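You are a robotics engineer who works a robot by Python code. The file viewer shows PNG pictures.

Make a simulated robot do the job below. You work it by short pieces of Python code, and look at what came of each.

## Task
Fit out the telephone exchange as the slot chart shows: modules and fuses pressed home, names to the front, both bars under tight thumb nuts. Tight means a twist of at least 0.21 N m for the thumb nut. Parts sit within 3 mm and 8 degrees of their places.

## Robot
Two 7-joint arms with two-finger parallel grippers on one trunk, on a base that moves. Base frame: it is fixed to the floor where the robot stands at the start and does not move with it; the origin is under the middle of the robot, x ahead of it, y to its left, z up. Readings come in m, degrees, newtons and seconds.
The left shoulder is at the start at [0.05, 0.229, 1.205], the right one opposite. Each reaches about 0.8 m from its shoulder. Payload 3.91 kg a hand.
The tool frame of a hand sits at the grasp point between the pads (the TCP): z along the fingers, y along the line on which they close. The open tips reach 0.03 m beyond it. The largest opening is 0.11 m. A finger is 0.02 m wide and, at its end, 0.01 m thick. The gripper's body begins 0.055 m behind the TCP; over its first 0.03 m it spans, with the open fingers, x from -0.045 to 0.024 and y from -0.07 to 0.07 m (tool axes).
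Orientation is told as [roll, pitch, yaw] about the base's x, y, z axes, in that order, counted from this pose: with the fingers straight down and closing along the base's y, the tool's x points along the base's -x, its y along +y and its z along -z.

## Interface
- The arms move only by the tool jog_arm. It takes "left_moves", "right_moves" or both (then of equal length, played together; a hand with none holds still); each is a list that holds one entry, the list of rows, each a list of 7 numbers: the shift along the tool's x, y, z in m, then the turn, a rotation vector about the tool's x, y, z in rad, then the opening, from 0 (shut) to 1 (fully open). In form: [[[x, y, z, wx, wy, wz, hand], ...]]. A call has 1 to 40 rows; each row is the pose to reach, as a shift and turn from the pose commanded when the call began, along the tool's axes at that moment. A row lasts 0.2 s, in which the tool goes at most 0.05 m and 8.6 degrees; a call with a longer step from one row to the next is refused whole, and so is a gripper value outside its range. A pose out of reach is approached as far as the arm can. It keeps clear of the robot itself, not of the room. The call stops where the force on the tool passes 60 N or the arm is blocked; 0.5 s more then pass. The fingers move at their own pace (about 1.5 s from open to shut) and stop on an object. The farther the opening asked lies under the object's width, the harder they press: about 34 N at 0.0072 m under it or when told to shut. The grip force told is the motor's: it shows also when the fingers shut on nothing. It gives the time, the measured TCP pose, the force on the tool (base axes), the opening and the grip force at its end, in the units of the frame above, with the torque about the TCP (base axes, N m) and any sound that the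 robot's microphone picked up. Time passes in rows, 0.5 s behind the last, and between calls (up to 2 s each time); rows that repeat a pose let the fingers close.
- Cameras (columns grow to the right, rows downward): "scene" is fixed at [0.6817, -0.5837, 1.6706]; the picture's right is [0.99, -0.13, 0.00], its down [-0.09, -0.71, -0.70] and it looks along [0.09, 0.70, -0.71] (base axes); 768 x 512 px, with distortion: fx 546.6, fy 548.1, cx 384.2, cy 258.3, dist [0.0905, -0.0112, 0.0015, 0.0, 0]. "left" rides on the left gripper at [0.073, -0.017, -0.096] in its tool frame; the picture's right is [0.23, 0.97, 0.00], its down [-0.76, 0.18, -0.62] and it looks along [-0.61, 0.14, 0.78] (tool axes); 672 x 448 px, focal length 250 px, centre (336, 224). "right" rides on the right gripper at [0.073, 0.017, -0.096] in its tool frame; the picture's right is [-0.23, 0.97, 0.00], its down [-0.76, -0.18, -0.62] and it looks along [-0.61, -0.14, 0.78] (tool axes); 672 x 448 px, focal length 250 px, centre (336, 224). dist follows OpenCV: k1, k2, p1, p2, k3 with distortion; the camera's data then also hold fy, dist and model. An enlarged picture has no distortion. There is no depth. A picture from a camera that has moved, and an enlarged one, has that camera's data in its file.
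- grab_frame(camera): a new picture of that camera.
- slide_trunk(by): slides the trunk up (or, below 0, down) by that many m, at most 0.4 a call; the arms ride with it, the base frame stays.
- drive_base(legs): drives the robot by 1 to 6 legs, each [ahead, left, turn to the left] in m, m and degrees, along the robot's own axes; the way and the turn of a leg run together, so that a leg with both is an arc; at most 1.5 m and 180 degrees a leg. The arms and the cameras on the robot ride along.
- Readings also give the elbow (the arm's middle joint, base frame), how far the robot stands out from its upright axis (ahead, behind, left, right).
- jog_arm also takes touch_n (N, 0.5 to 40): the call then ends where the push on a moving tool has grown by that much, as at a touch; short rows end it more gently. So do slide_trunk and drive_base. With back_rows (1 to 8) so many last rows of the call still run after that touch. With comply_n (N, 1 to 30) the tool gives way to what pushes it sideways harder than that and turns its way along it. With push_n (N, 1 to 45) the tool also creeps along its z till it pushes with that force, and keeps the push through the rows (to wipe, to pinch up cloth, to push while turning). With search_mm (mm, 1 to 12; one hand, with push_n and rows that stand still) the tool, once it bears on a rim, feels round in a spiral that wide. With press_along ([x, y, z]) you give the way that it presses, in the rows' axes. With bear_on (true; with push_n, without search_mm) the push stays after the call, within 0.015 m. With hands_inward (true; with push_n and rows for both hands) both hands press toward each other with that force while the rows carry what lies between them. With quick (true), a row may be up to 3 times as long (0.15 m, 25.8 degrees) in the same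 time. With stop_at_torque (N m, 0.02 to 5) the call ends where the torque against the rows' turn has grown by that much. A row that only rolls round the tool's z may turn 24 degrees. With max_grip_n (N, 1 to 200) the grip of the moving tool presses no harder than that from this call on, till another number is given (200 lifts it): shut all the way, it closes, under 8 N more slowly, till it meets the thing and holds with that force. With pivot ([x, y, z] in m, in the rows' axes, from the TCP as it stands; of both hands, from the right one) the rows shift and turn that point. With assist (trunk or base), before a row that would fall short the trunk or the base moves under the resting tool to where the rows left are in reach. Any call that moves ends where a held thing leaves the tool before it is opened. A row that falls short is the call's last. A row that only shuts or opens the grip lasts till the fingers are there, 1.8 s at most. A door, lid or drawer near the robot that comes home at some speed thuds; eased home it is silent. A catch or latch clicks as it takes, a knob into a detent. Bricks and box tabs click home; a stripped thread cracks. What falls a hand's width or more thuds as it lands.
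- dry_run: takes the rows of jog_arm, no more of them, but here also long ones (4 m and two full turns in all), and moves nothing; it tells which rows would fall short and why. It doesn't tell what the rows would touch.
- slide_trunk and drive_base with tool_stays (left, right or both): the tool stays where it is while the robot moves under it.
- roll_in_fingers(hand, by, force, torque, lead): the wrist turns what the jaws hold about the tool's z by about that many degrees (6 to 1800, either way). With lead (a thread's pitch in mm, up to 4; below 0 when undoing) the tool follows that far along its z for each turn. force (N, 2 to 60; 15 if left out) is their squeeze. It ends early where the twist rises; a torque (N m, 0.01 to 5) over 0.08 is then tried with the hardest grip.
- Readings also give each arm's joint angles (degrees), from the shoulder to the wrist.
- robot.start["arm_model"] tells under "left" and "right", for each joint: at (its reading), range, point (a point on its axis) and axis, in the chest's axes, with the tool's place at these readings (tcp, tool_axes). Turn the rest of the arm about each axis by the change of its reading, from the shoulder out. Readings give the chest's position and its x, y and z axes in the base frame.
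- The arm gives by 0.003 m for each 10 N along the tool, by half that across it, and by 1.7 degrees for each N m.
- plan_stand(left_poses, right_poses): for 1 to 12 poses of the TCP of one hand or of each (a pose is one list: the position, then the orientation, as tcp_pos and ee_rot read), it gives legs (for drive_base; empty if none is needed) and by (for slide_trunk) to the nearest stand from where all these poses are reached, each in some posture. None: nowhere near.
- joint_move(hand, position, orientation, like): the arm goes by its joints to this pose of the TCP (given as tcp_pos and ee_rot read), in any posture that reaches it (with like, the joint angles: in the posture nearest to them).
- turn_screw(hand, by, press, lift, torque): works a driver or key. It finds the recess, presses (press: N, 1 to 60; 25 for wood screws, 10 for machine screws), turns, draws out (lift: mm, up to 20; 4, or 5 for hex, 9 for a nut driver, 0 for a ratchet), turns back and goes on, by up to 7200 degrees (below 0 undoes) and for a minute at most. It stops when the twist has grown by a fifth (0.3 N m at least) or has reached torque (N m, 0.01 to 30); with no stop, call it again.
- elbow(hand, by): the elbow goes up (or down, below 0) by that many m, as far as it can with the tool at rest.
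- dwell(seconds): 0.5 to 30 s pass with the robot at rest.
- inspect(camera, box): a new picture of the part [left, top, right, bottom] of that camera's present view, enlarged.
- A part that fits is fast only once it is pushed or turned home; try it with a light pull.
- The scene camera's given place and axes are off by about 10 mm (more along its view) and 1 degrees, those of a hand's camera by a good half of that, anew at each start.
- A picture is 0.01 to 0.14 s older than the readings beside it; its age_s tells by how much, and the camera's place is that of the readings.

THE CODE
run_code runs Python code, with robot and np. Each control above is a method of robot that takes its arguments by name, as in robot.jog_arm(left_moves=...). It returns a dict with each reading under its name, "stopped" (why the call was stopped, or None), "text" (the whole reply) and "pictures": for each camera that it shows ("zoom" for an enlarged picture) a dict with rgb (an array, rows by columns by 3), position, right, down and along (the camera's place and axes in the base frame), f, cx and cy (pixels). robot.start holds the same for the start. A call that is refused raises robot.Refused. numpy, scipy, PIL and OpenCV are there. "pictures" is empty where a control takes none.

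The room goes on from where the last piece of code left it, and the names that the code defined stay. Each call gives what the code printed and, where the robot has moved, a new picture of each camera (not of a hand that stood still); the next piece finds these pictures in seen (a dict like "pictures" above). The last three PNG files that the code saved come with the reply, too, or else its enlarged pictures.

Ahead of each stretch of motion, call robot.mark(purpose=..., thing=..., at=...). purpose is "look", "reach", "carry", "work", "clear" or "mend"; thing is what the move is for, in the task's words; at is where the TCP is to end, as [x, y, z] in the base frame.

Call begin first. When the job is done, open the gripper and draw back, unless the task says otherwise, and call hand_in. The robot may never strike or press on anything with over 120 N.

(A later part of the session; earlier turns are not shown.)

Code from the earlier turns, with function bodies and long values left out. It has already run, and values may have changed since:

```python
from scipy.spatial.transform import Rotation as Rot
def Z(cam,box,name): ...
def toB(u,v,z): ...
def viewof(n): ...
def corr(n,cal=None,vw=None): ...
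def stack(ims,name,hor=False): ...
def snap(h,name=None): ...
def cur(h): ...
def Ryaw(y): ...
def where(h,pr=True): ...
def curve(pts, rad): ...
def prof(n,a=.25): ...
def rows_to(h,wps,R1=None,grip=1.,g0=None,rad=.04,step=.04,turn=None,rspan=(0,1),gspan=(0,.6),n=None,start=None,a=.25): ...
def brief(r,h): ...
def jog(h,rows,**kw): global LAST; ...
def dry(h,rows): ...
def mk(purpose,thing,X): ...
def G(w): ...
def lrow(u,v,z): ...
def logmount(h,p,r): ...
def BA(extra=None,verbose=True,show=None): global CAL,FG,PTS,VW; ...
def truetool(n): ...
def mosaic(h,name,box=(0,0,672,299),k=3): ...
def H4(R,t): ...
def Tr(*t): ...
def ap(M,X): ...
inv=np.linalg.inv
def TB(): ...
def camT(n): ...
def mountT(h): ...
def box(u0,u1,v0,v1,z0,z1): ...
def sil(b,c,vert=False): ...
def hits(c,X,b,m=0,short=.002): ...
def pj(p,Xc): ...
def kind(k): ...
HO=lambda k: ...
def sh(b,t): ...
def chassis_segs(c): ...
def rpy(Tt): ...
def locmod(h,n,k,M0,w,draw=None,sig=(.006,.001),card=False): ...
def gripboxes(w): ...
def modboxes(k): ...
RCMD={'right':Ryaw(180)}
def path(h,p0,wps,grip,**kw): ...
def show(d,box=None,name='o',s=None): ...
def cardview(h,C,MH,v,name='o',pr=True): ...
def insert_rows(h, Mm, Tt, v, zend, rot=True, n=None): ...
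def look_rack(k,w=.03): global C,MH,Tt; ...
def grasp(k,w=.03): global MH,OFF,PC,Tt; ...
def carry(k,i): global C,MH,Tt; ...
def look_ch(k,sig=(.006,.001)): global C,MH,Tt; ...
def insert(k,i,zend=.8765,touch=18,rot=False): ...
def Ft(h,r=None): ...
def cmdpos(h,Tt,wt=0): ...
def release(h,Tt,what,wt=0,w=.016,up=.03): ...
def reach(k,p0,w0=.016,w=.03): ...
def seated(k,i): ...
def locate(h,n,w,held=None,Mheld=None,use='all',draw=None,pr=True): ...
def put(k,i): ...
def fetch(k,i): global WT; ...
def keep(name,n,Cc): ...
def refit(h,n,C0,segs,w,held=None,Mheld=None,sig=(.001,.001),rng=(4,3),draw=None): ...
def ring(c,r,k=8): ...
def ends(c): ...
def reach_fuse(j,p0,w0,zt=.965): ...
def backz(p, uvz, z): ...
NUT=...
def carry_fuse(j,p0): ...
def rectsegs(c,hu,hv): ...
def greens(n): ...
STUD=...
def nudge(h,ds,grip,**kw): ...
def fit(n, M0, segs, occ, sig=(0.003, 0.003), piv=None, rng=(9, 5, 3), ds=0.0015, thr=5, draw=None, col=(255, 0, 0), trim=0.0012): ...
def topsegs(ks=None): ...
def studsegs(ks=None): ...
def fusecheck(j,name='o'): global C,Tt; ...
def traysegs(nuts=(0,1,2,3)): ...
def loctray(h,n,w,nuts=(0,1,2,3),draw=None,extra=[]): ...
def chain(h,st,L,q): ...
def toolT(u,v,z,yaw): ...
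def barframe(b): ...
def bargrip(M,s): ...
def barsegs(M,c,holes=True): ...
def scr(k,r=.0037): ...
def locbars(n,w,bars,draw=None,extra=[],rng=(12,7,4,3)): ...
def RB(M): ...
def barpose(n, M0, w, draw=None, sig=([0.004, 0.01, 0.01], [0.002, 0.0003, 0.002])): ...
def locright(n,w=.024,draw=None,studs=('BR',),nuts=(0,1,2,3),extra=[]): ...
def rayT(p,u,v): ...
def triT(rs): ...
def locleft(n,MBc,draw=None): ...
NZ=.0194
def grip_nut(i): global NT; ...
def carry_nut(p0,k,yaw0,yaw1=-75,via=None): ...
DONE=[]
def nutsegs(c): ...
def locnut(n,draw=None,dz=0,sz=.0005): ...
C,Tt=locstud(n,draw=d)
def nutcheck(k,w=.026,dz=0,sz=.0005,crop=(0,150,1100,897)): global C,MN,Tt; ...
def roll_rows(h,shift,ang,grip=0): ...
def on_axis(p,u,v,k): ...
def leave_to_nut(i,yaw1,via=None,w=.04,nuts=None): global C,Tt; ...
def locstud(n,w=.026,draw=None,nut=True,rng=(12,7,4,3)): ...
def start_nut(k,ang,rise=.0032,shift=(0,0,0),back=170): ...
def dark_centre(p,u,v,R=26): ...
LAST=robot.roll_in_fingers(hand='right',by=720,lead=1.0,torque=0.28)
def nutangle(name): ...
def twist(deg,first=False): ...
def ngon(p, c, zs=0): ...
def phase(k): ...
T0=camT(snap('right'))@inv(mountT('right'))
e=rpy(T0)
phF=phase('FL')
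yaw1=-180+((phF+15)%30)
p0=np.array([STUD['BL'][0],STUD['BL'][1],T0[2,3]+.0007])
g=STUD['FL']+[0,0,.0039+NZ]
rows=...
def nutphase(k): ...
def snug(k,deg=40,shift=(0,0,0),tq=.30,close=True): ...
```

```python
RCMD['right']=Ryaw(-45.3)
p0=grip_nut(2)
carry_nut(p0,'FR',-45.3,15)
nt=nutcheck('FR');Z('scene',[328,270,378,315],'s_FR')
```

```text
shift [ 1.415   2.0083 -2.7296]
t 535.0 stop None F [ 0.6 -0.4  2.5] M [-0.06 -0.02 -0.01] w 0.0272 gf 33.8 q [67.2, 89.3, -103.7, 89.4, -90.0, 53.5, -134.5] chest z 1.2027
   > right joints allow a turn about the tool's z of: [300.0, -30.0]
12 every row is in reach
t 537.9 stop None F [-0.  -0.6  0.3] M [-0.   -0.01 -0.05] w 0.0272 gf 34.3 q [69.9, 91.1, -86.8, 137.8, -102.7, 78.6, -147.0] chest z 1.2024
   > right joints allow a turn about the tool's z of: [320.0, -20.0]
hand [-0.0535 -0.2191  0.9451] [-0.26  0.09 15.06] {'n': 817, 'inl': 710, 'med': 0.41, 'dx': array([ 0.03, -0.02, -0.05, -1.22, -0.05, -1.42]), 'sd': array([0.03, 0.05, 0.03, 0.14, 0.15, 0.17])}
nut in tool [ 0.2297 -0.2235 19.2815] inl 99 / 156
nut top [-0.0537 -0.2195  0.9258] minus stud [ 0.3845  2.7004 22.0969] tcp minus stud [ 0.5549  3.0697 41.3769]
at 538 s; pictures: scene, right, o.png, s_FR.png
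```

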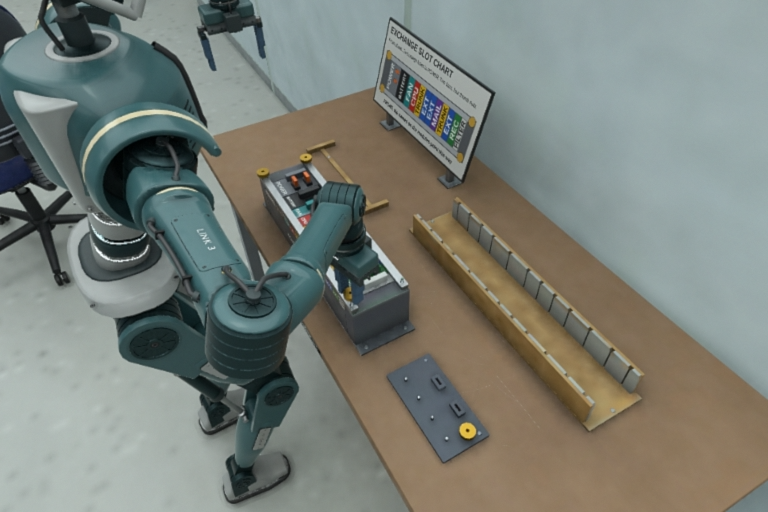

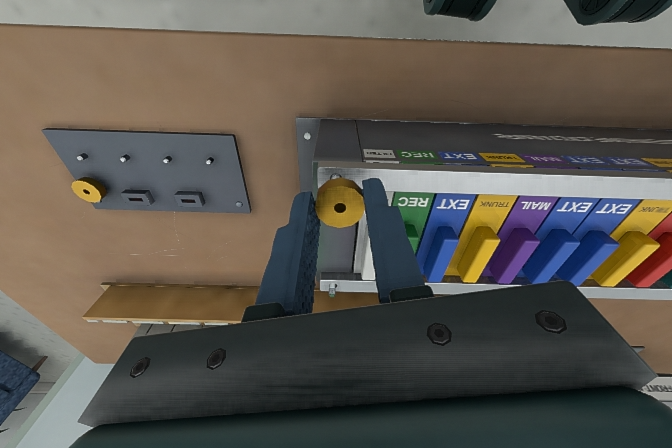

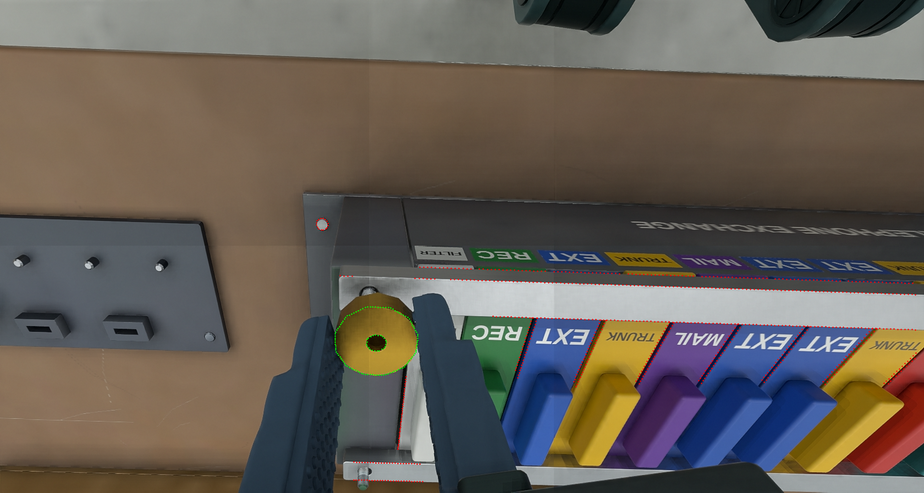

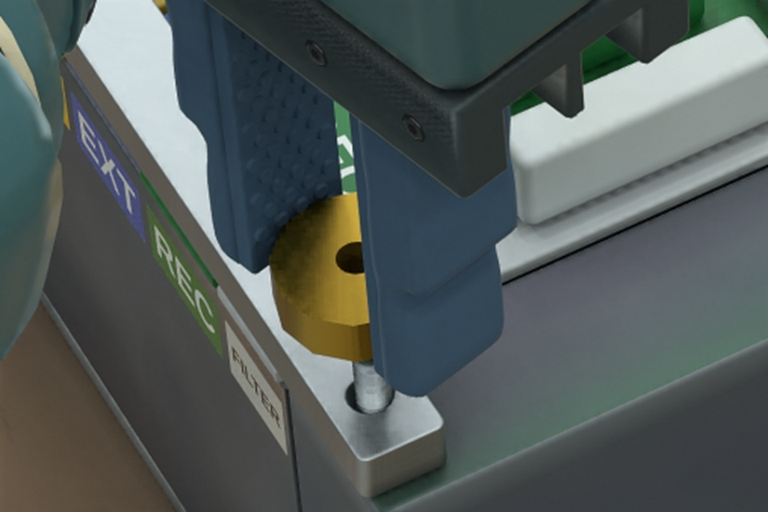

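```python
sx=(-.0004,-.0027)
r=nudge('right',[sx+(-.002,),sx+(-.005,),sx+(-.009,),sx+(-.014,),sx+(-.019,)],0,touch_n=3)
nt=nutcheck('FR');Z('scene',[328,270,378,315],'s_FR')
```

```text
t 539.5 stop stopped in row 5 (right hand): the force on the tool changed by as much as was asked; the commanded pose now lies on the row's line, as far along as the tool got F [-0.7 -0.7  1. ] M [-0.02 -0.04  0.01] w 0.0272 gf 34.1 q [67.9, 90.9, -87.9, 136.8, -104.9, 76.4, -147.2] chest z 1.2023
   > right joints allow a turn about the tool's z of: [320.0, -20.0]
   > stopped in row 5 (right hand): the force on the tool changed by as much as was asked; the commanded pose now lies on the row's line, as far along as the tool got
hand [-0.054  -0.2218  0.9319] [-0.31  0.06 15.02] {'n': 725, 'inl': 593, 'med': 0.4, 'dx': array([ 0.06,  0.02, -0.07, -0.58, -1.62, -0.72]), 'sd': array([0.04, 0.05, 0.03, 0.15, 0.15, 0.16])}
nut in tool [ 0.1914 -0.2292 19.2933] inl 108 / 156
nut top [-0.0542 -0.2222  0.9126] minus stud [-0.0527 -0.0119  8.9427] tcp minus stud [ 0.0655  0.3652 28.2343]
at 540 s; pictures: scene, right, o.png, s_FR.png
```

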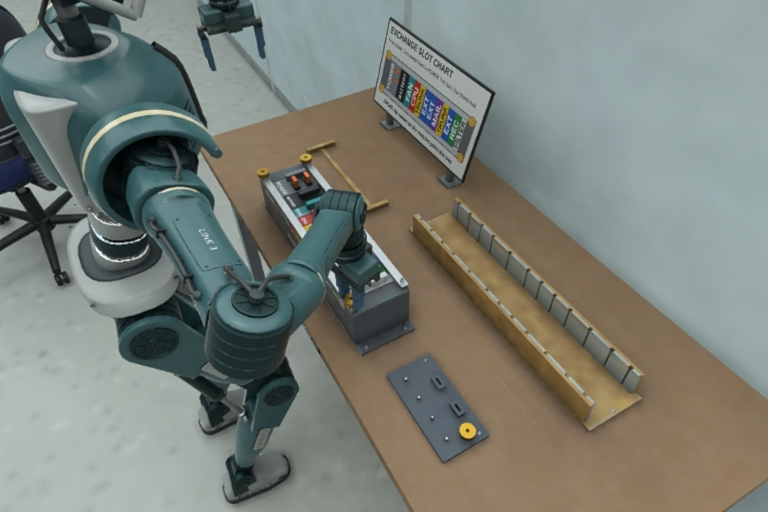

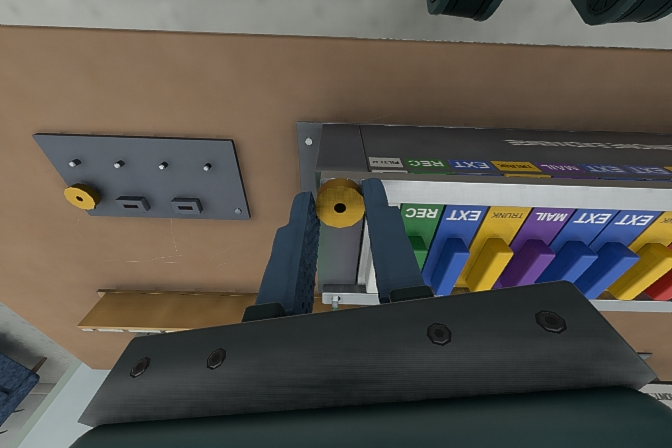

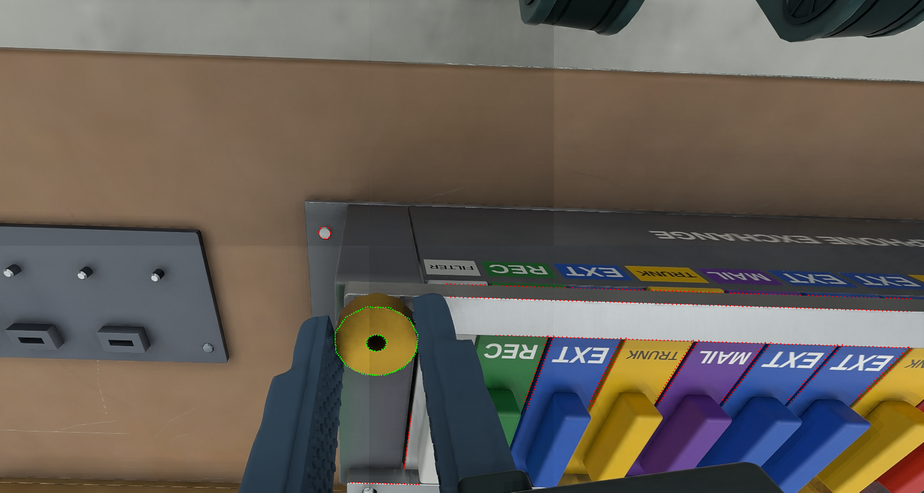

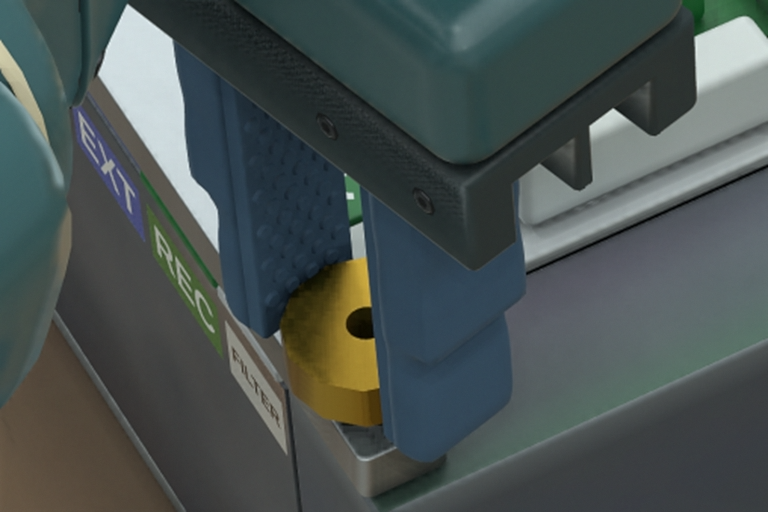

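```python
print(LAST['text'])
print([ (j['range']) for j in robot.start['arm_model']['right']['joints']] if 'joints' in robot.start['arm_model']['right'] else robot.start['arm_model']['right'])
n=13
rows=[[0,0,0,0,0,float(np.radians(295*(i+1)/n)),0] for i in range(n)]
r=dry('right',rows)
```

```text
t: 539.5
left_tcp_pos: [0.4844, 0.6691, 1.0845]
left_ee_rot: [-0.1, 0.0, -67.4]
left_force: [-0.4, -0.1, -0.3]
left_wrist_torque: [0.02, 0.01, 0.02]
left_width: 0.1099
left_grasp_force: 0.0
left_joint angles: [110.7, 80.4, -96.6, 127.7, 101.2, -99.0, -42.3]
left_elbow: [0.2092, 0.7749, 1.2248]
right_tcp_pos: [0.6905, 0.035, 0.9298]
right_ee_rot: [-0.3, 0.0, 37.9]
right_force: [-0.4, -0.9, 1.0]
right_wrist_torque: [0.0, -0.04, 0.01]
right_width: 0.0272
right_grasp_force: 34.1
right_joint angles: [67.9, 90.9, -87.9, 136.8, -104.9, 76.4, -147.2]
right_elbow: [0.5754, -0.2291, 1.1978]
right joints allow a turn about the tool's z of: [320.0, -20.0]
trunk travel left (down, up): [-0.422, 0.081]
robot x, y, heading: [0.3063, 0.2427, 22.9]
stands out: [0.4, 0.295, 0.595, 0.602]
chest position: [0.3091, 0.2411, 1.2023]
chest axes: [[0.9215, 0.3883, 0.0002], [-0.3883, 0.9215, -0.0002], [-0.0002, 0.0001, 1.0]]
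stopped in row 5 (right hand): the force on the tool changed by as much as was asked; the commanded pose now lies on the row's line, as far along as the tool got
{'at': [95.9, 17.46, -67.92, 94.94, -81.72, 113.11, -99.71], 'range': [[-66.0, 170.0], [-23.0, 147.0], [-147.0, 147.0], [2.0, 144.0], [-164.0, 164.0], [-115.0, 115.0], [-172.0, 172.0]], 'point': [[0.05, -0.1646, 0.0], [0.05, -0.229, 0.0], [0.1382, -0.2569, 0.0091], [0.3489, -0.3043, 0.0385], [0.3831, -0.2218, 0.0788], [0.4148, -0.0368, 0.1589], [0.4148, -0.0368, 0.1039]], 'axis': [[0.0, -1.0, 0.0], [0.1029, 0.0, -0.9947], [0.9489, -0.3, 0.0981], [-0.2075, -0.3587, 0.9101], [0.1553, 0.9065, 0.3926], [-0.9856, 0.1689, 0.0], [0.0001, 0.0001, -1.0]], 'slides': [False, False, False, False, False, False, False], 'tcp': [0.4148, -0.0368, -0.0311], 'tool_axes': [[-1.0, 0.0002, -0.0001], [0.0002, 1.0, 0.0001], [0.0001, 0.0001, -1.0]]}
13 every row is in reach
at 540 s; pictures: scene
```

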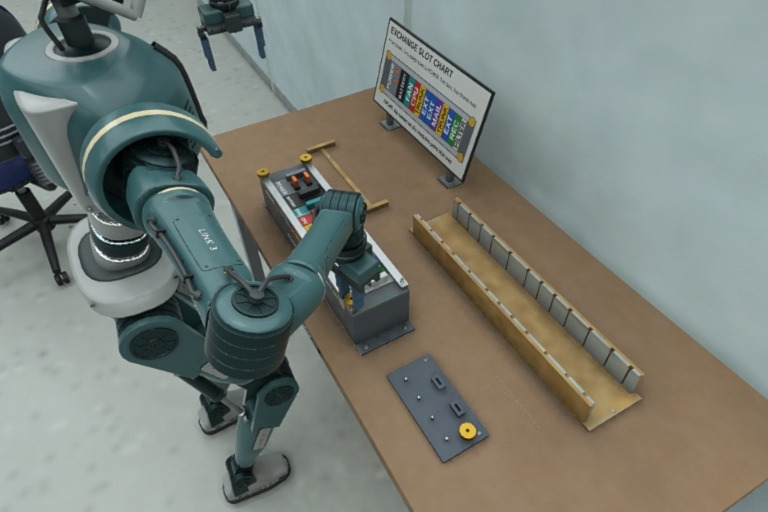

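```python
k='FR'
mk('work','thumb nut',toB(*(STUD[k]+[0,0,.004+NZ])))
r=jog('right',roll_rows('right',(0,0,0),299),push_n=3)
print(r['text'])
where('right')
nt=nutcheck('FR')
```

```text
t 543.0 stop None F [1.4 2.3 3.3] M [0.04 0.04 0.02] w 0.0272 gf 34.3 q [56.2, 91.0, -76.5, 136.7, -104.8, 75.9, 151.6] chest z 1.2024
   > right joints allow a turn about the tool's z of: [20.0, -320.0]
t: 543.0
left_tcp_pos: [0.4845, 0.6694, 1.0845]
left_ee_rot: [-0.1, 0.0, -67.4]
left_force: [0.3, 0.5, 0.2]
left_wrist_torque: [-0.02, -0.02, -0.02]
left_width: 0.1099
left_grasp_force: 0.1
left_joint angles: [110.7, 80.4, -96.6, 127.7, 101.2, -99.0, -42.3]
left_elbow: [0.2108, 0.7788, 1.2263]
right_tcp_pos: [0.6921, 0.0353, 0.9305]
right_ee_rot: [-0.1, 0.1, 98.9]
right_force: [0.4, 2.7, 3.3]
right_wrist_torque: [0.02, 0.05, 0.02]
right_width: 0.0272
right_grasp_force: 34.3
right_joint angles: [56.2, 91.0, -76.5, 136.7, -104.8, 75.9, 151.6]
right_elbow: [0.5757, -0.2288, 1.1968]
right joints allow a turn about the tool's z of: [20.0, -320.0]
trunk travel left (down, up): [-0.422, 0.081]
robot x, y, heading: [0.3063, 0.2427, 22.9]
stands out: [0.4, 0.295, 0.595, 0.602]
chest position: [0.3092, 0.2414, 1.2024]
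chest axes: [[0.9215, 0.3883, -0.0001], [-0.3883, 0.9215, -0.0004], [-0.0001, 0.0004, 1.0]]
right at [-0.054  -0.2233  0.9312] rpy [-0.06  0.1  76.06]
hand [-0.054  -0.2223  0.9309] [-0.03  0.06 76.05] {'n': 384, 'inl': 269, 'med': 0.66, 'dx': array([-0.04, -0.02,  0.  , -0.02, -0.94,  0.35]), 'sd': array([0.05, 0.05, 0.06, 0.24, 0.24, 0.16])}
nut in tool [ 0.1776 -0.2275 19.3179] inl 86 / 156
nut top [-0.0539 -0.2226  0.9116] minus stud [ 0.2437 -0.3677  7.8693] tcp minus stud [ 0.0606 -0.119  27.1869]
at 543 s; pictures: scene, right, o.png
```

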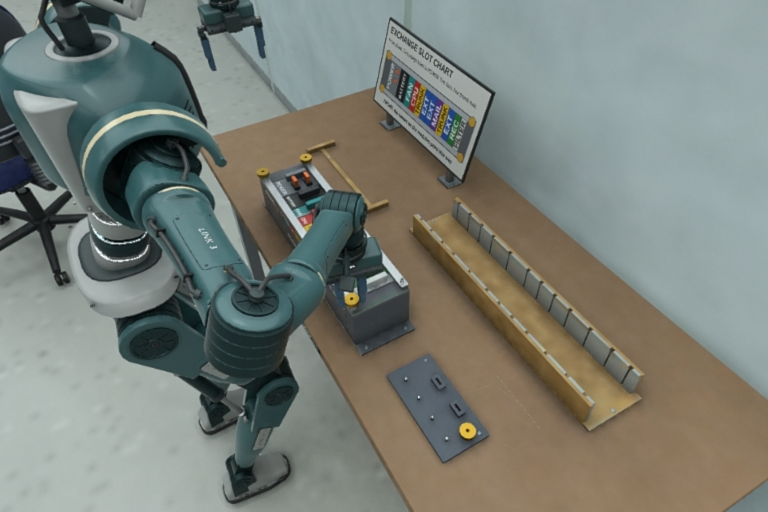

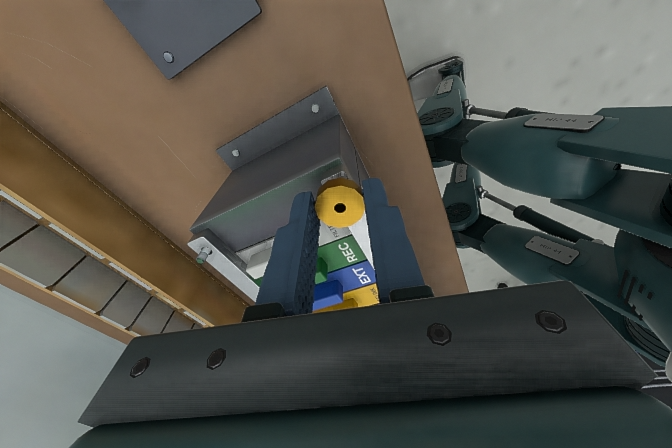

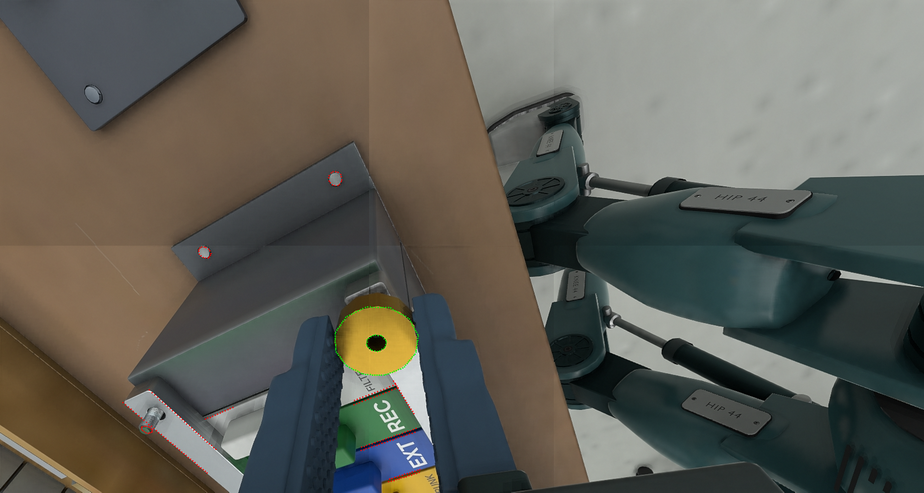

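```python
def regrip(back=299,dz=.00083,w=.034):
    g=G(w);n=int(np.ceil((back-6)/23))
    rows=[[0,0,0,0,0,0,g]]+[[0,0,0,0,0,float(-np.radians((back-6)*(i+1)/n)),g] for i in range(n)]
    rows+=[[0,0,dz,0,0,float(-np.radians(back)),g],[0,0,dz,0,0,float(-np.radians(back)),0]]
    r=jog('right',rows);RCMD['right']=RCMD['right']@Rot.from_euler('z',-back,degrees=True).as_matrix()
    assert r['stopped'] is None and .024<r['right_width']<.03
    return r
def stroke(ang=299,tq=.15,per=23):
    n=int(np.ceil(ang/per))
    r=jog('right',[[0,0,0,0,0,float(np.radians(ang*(i+1)/n)),0] for i in range(n)],stop_at_torque=tq)
    RCMD['right']=RCMD['right']@Rot.from_euler('z',ang,degrees=True).as_matrix()
    return r
for i in range(3):
    regrip(dz=0 if i==0 else .00083)
    r=stroke()
    if r['stopped'] is not None: break
where('right')
nt=nutcheck('FR',sz=.0015)
```

```text
t 547.5 stop None F [-0.2  1.3 -0.7] M [ 0.05 -0.01 -0.01] w 0.025 gf 33.9 q [45.6, 91.1, -66.1, 136.7, -104.8, 75.5, -147.4] chest z 1.2024
   > right joints allow a turn about the tool's z of: [320.0, -20.0]
t 550.5 stop None F [-3.2  1.4  0.5] M [ 0.01 -0.12  0.03] w 0.025 gf 34.2 q [38.7, 90.9, -59.3, 136.5, -104.7, 75.6, 151.4] chest z 1.2024
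   > right joints allow a turn about the tool's z of: [20.0, -320.0]
t 554.7 stop None F [-0.1  1.2 -0.3] M [-0.03  0.02  0.02] w 0.0269 gf 34.1 q [31.7, 91.2, -52.4, 136.7, -104.8, 75.2, -147.2] chest z 1.2024
   > right joints allow a turn about the tool's z of: [320.0, -20.0]
t 557.8 stop None F [0.2 3.7 0.1] M [ 0.11 -0.12  0.05] w 0.0269 gf 33.8 q [28.0, 91.1, -48.9, 136.7, -105.0, 75.2, 152.0] chest z 1.2024
   > right joints allow a turn about the tool's z of: [20.0, -320.0]
t 561.9 stop None F [-0.5  1.9 -0.9] M [0.1  0.   0.03] w 0.0264 gf 34.1 q [22.7, 91.2, -43.9, 136.4, -104.8, 74.8, -147.4] chest z 1.2024
   > right joints allow a turn about the tool's z of: [320.0, -20.0]
t 565.0 stop None F [-0.1  4.3 -0.6] M [ 0.18 -0.14  0.05] w 0.025 gf 34.6 q [21.0, 91.1, -42.3, 136.4, -104.9, 74.5, 151.7] chest z 1.2024
   > right joints allow a turn about the tool's z of: [20.0, -320.0]
right at [-0.0538 -0.221   0.9266] rpy [ 0.12 -0.25 76.21]
hand [-0.0536 -0.2213  0.9273] [ 0.15 -0.26 76.19] {'n': 394, 'inl': 272, 'med': 0.65, 'dx': array([-0.02, -0.03,  0.02, -0.2 ,  0.35, -0.72]), 'sd': array([0.06, 0.05, 0.06, 0.22, 0.25, 0.15])}
nut in tool [ 0.737  -0.2775 18.9278] inl 98 / 156
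nut top [-0.0535 -0.222   0.9084] minus stud [0.552  0.1911 4.6781] tcp minus stud [ 0.4866  0.8766 23.6098]
at 565 s; pictures: scene, right, o.png
```

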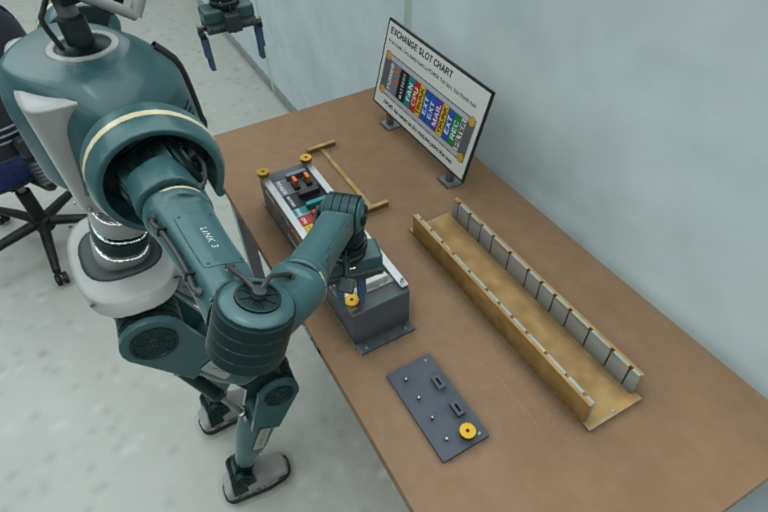

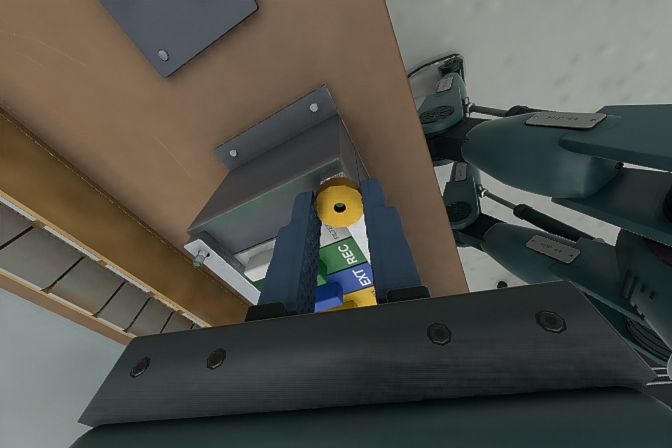

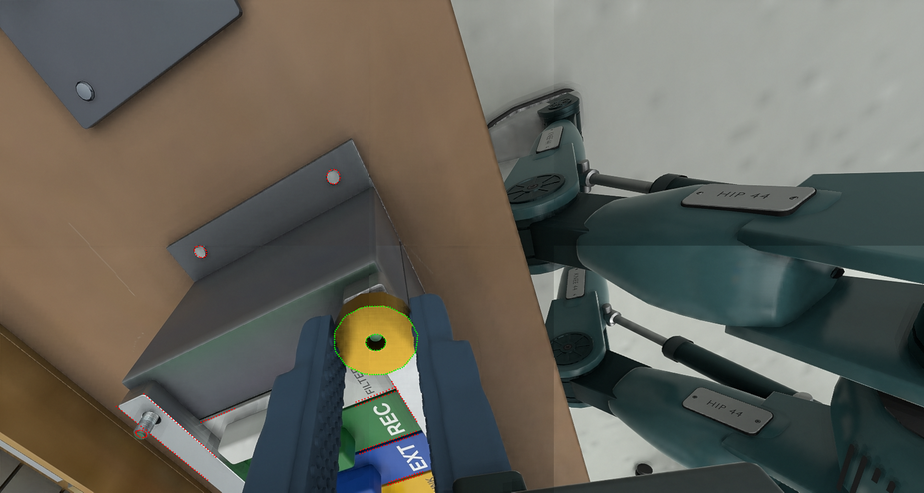

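```python
regrip(dz=.0005)
r=stroke(per=14,tq=.15)
where('right')
nt=nutcheck('FR',sz=.0015)
```

```text
t 569.9 stop None F [-0.   3.5 -0.5] M [0.02 0.04 0.03] w 0.0266 gf 34.3 q [17.2, 91.5, -38.5, 136.6, -105.0, 74.5, -147.3] chest z 1.2024
   > right joints allow a turn about the tool's z of: [320.0, -20.0]
t 575.4 stop stopped in row 22 (right hand): the torque grew by the amount asked; the commanded pose is now the measured one F [-1.3  0.6 -0.2] M [-0.03  0.03 -0.01] w 0.0266 gf 34.0 q [16.8, 91.1, -38.0, 136.4, -105.0, 74.9, 142.3] chest z 1.2024
   > right joints allow a turn about the tool's z of: [30.0, -310.0]
   > stopped in row 22 (right hand): the torque grew by the amount asked; the commanded pose is now the measured one
right at [-0.0539 -0.2229  0.9289] rpy [ 0.06  0.25 85.54]
hand [-0.0539 -0.2225  0.9277] [ 0.11  0.22 85.52] {'n': 457, 'inl': 351, 'med': 0.55, 'dx': array([-0.03, -0.04,  0.01, -0.03, -0.35,  1.16]), 'sd': array([0.06, 0.05, 0.05, 0.21, 0.23, 0.15])}
nut in tool [-0.0847 -0.147  19.0634] inl 124 / 156
nut top [-0.0538 -0.2225  0.9087] minus stud [ 0.2877 -0.3439  4.9652] tcp minus stud [ 0.1753 -0.3465 24.029 ]
at 575 s; pictures: scene, right, o.png
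```

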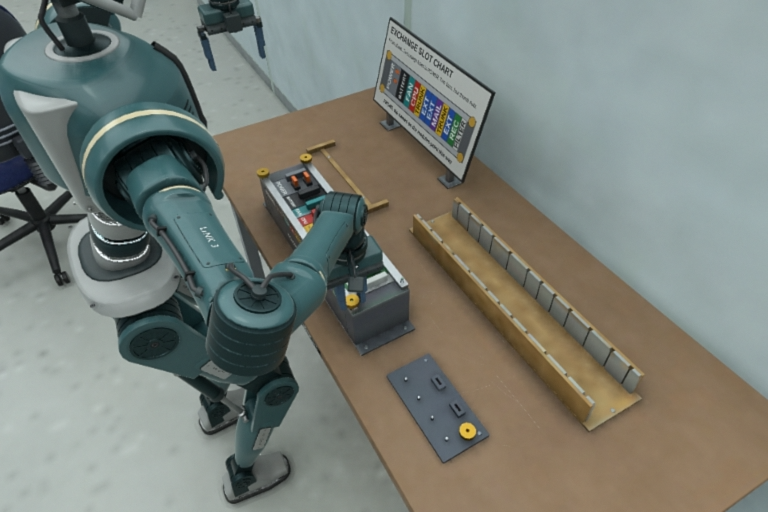

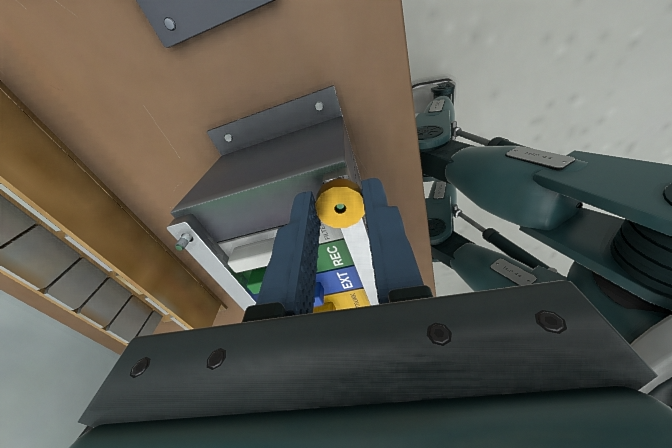

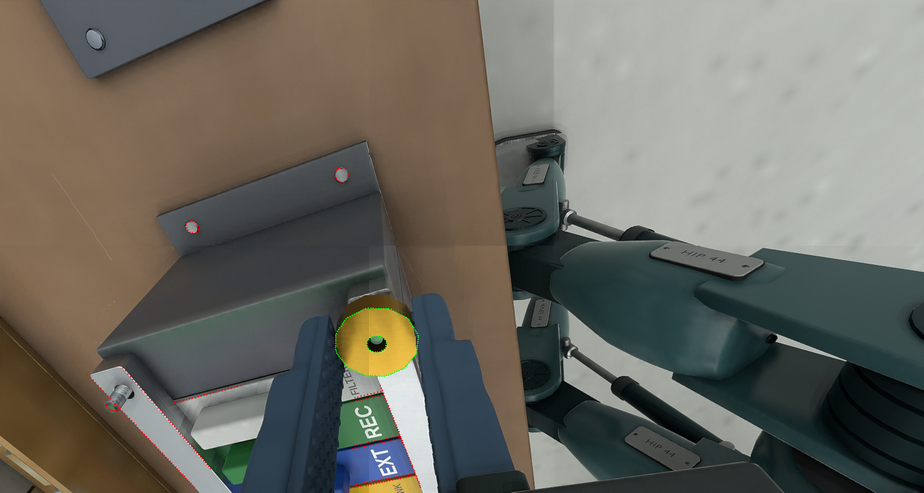

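```python
RCMD['right']=cur('right')[0]
r=snug('FR',deg=24,close=False)
print(r['right_wrist_torque'])
```

```text
t 579.0 stop None F [-0.2  0.1 -0.4] M [0.02 0.01 0.22] w 0.0261 gf 34.2 q [16.7, 91.5, -38.1, 136.5, -104.9, 74.4, 165.5] chest z 1.2024
   > right joints allow a turn about the tool's z of: [0.0, -330.0]
hand turned 23.2 nut turned (mod 30) 23.1
[0.01, 0.02, 0.22]
at 579 s; pictures: scene, right, r_ph.png
```

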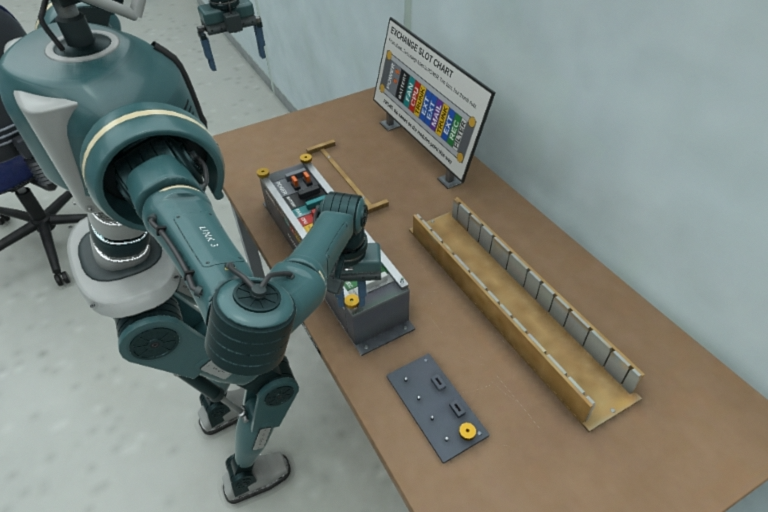

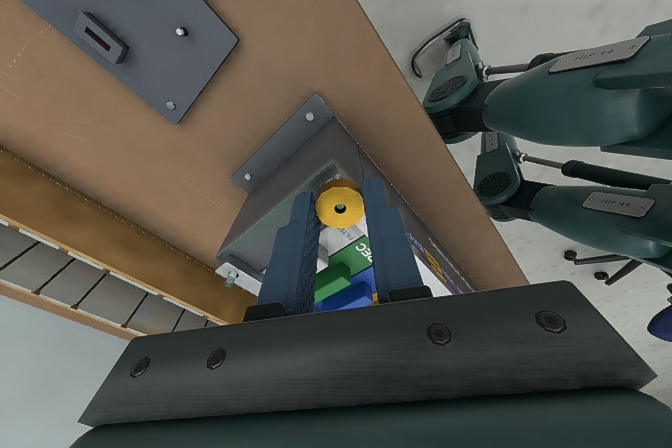

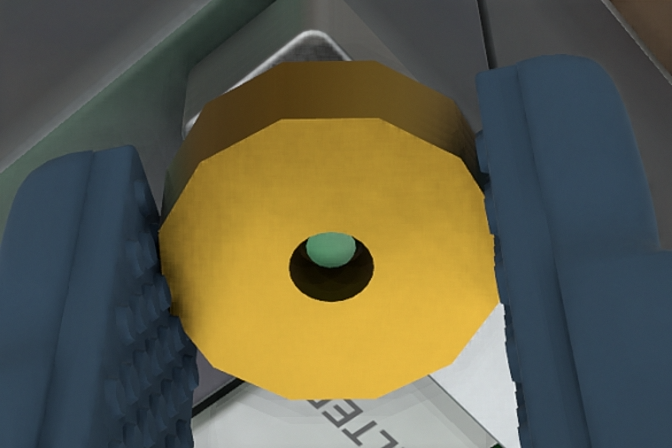

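```python
regrip(back=240,dz=0)
r=snug('FR',deg=44,close=False)
print(r['right_wrist_torque'])
```

```text
t 583.2 stop None F [ 1.4  2.1 -0.3] M [ 0.05 -0.04 -0.13] w 0.0253 gf 33.8 q [14.4, 91.2, -35.7, 136.6, -105.2, 74.7, -73.8] chest z 1.2024
   > right joints allow a turn about the tool's z of: [240.0, -90.0]
t 588.3 stop stopped in row 20 (right hand): the torque grew by the amount asked; the commanded pose is now the measured one F [ 0.1 -0.8  0.5] M [-0.02 -0.04 -0.1 ] w 0.0254 gf 33.5 q [14.4, 91.0, -35.6, 136.4, -105.0, 75.0, -38.4] chest z 1.2024
   > right joints allow a turn about the tool's z of: [210.0, -130.0]
   > stopped in row 20 (right hand): the torque grew by the amount asked; the commanded pose is now the measured one
hand turned 35.4 nut turned (mod 30) 1.9
[0.0, -0.04, -0.1]
at 588 s; pictures: scene, right, r_ph.png
```

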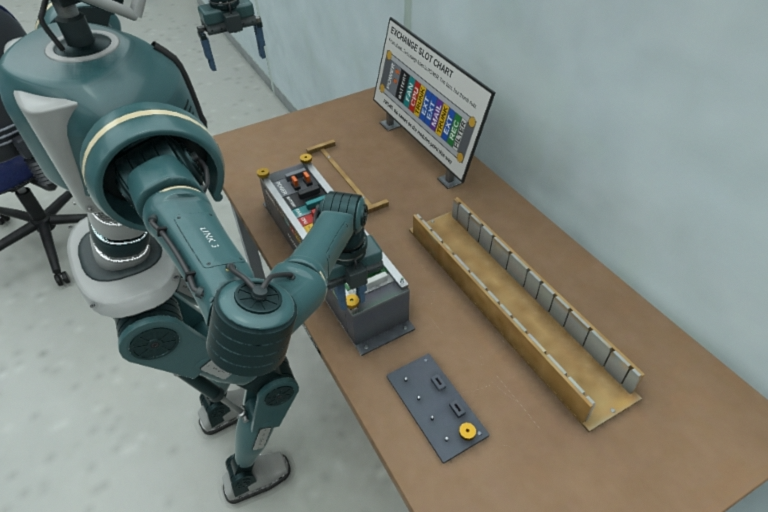

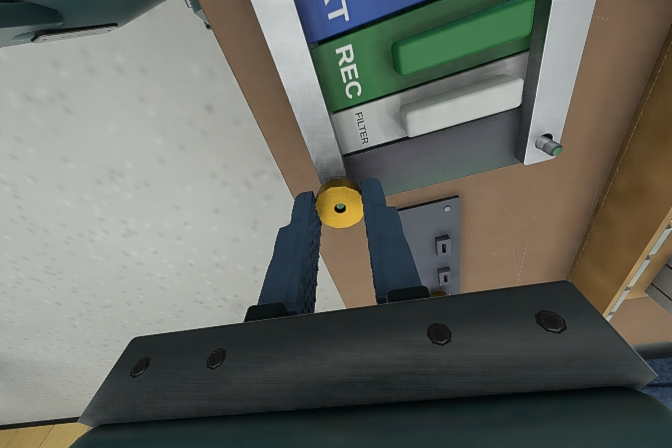

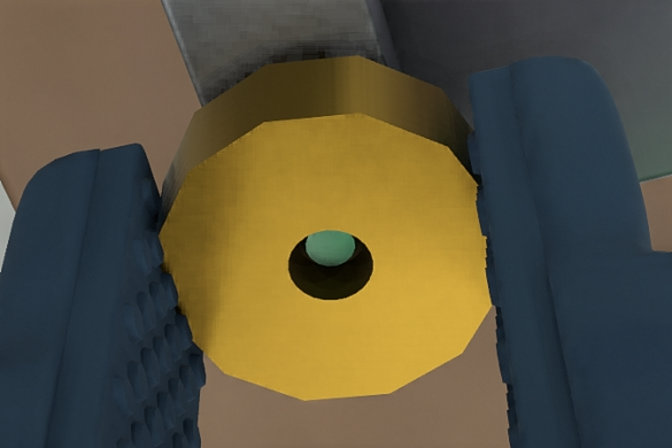

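```python
RCMD['right']=cur('right')[0]
r=snug('FR',deg=10,close=False,tq=.45)
print(r['right_wrist_torque'])
```

```text
t 590.8 stop None F [ 0.5 -1.4  3. ] M [-0.01  0.05  0.33] w 0.0254 gf 33.6 q [14.4, 91.0, -35.6, 136.4, -105.0, 74.9, -29.4] chest z 1.2024
   > right joints allow a turn about the tool's z of: [200.0, -140.0]
hand turned 9.1 nut turned (mod 30) 8.9
[-0.03, 0.04, 0.33]
at 591 s; pictures: scene, right, r_ph.png
```

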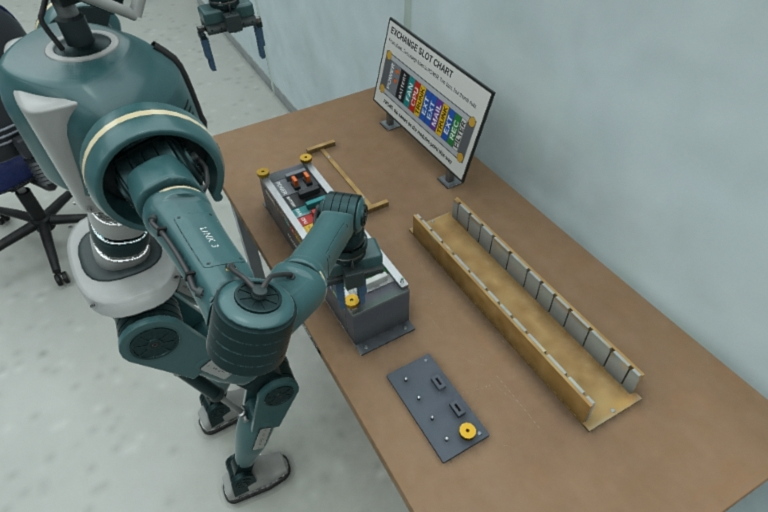

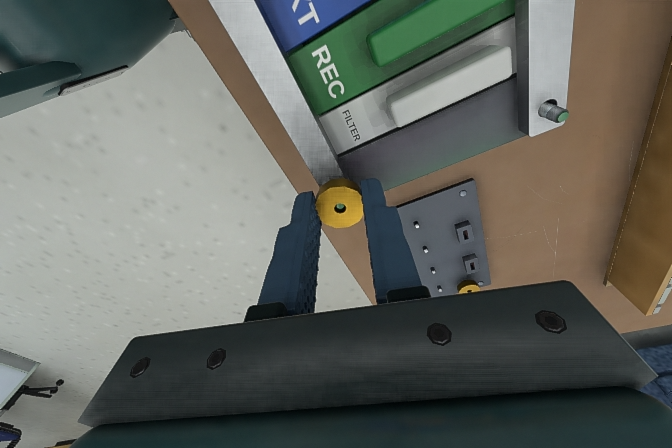

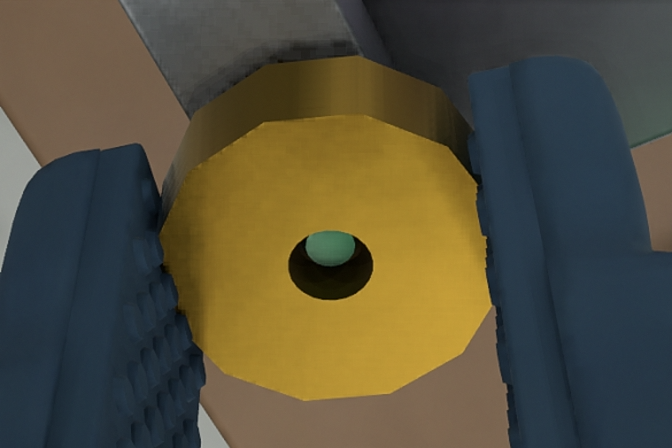

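```python
DONE.append('FR')
mk('clear','thumb nut',toB(STUD['FR'][0],STUD['FR'][1],.98))
r=jog('right',[[0,0,0,0,0,0,G(.04)]])
leave_to_nut(3,-75,nuts=(3,))
print(Tt[:3,3]-NUT[3])
```

```text
t 591.4 stop None F [-0.8  0.2 -0.5] M [-0.02 -0.01 -0.03] w 0.0399 gf 0.0 q [14.3, 90.9, -35.7, 136.3, -105.2, 74.9, -28.8] chest z 1.2023
   > right joints allow a turn about the tool's z of: [200.0, -140.0]
13 every row is in reach
t 594.4 stop None F [-1.2 -0.9  0.5] M [-0.   -0.01  0.  ] w 0.0399 gf 0.0 q [16.7, 78.6, -38.8, 70.6, -93.6, 66.1, -118.2] chest z 1.2024
   > right joints allow a turn about the tool's z of: [290.0, -50.0]
hand [ 0.0199 -0.4981  0.8227] [ -0.02   0.08 -75.11] {'n': 100, 'inl': 97, 'med': 0.4, 'dx': array([-0.  ,  0.01,  0.  , -1.31,  1.51,  1.75]), 'sd': array([0.09, 0.09, 0.09, 0.22, 0.32, 0.46])}
[ 0.0007 -0.0011  0.0209]
at 594 s; pictures: scene, right, o.png
```

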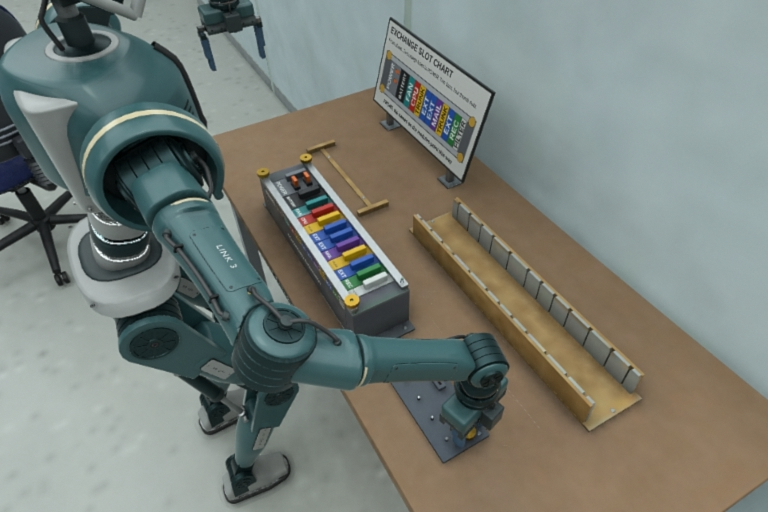

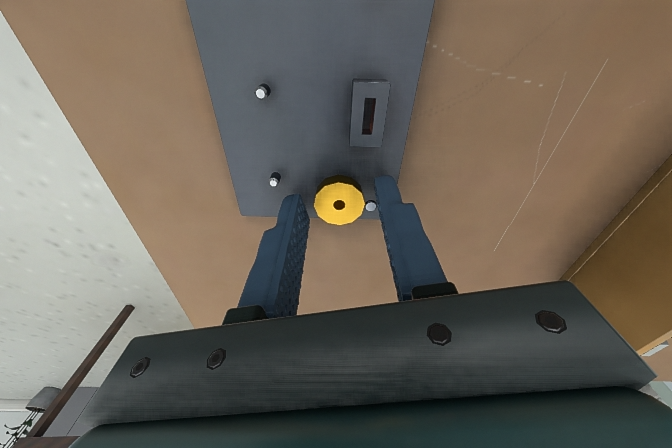

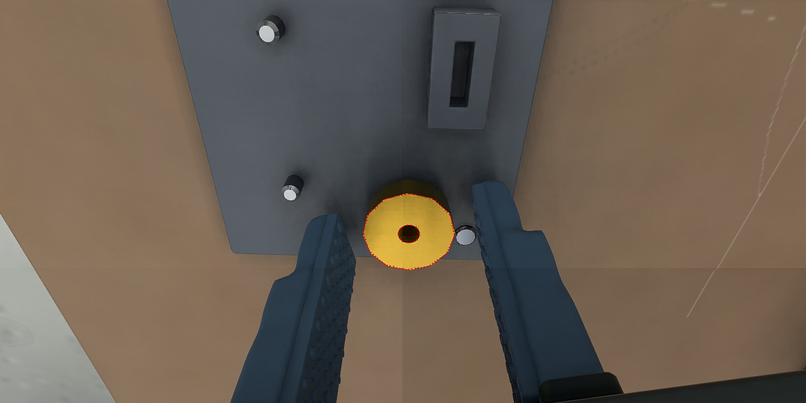

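```python
p0=grip_nut(3)
k='BR';tgt=STUD[k]+[0,0,.021+NZ]
for y1 in (-25,-15,-5,5,15,25):
    rows=path('right',p0,[(p0[0],p0[1],.98),(tgt[0],tgt[1],.98),tgt],0,R1=Ryaw(y1),turn=y1+75,rspan=(.15,.9),rad=[(.07,.07),(.07,.03)],step=.047)
    print(y1,end=' ');dry('right',rows)
```

```text
shift [-0.7331  1.0728 -1.4564]
t 595.1 stop None F [ 0.6 -0.7  0.6] M [ 0.   -0.02  0.  ] w 0.0269 gf 34.2 q [16.4, 78.6, -38.8, 70.7, -93.6, 65.8, -118.1] chest z 1.2024
   > right joints allow a turn about the tool's z of: [290.0, -50.0]
-25 13 every row is in reach
-15 13 every row is in reach
-5 13 every row is in reach
5 15 every row is in reach
15 17 every row is in reach
25 19 every row is in reach
at 595 s; pictures: scene, right
```

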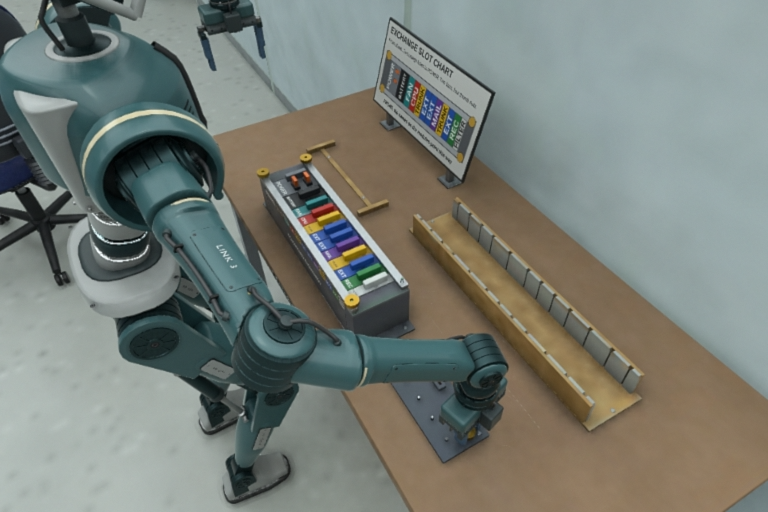

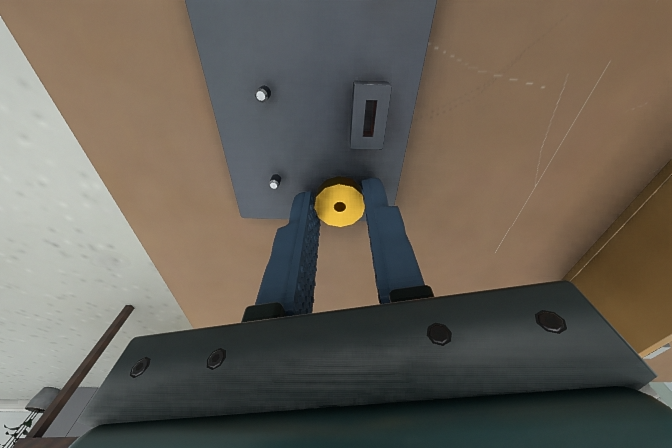

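```python
carry_nut(p0,'BR',-75,10)
nt=nutcheck('BR')
```

```text
16 every row is in reach
t 598.6 stop None F [-0.6  0.1 -0.9] M [-0.   -0.01  0.03] w 0.0269 gf 33.5 q [31.7, 65.6, -34.2, 116.6, -108.7, 99.0, -151.5] chest z 1.2024
   > right joints allow a turn about the tool's z of: [330.0, -20.0]
hand [ 0.054  -0.2199  0.9442] [-0.15  0.08  9.94] {'n': 581, 'inl': 470, 'med': 0.26, 'dx': array([ 0.04, -0.02, -0.  , -0.55, -0.87, -0.16]), 'sd': array([0.05, 0.06, 0.03, 0.21, 0.14, 0.17])}
nut in tool [ 0.9841 -0.2045 19.3137] inl 105 / 156
nut top [ 0.053  -0.2203  0.9249] minus stud [-1.095   1.8812 21.1795] tcp minus stud [-0.1413  2.3058 40.4911]
at 599 s; pictures: scene, right, o.png
```

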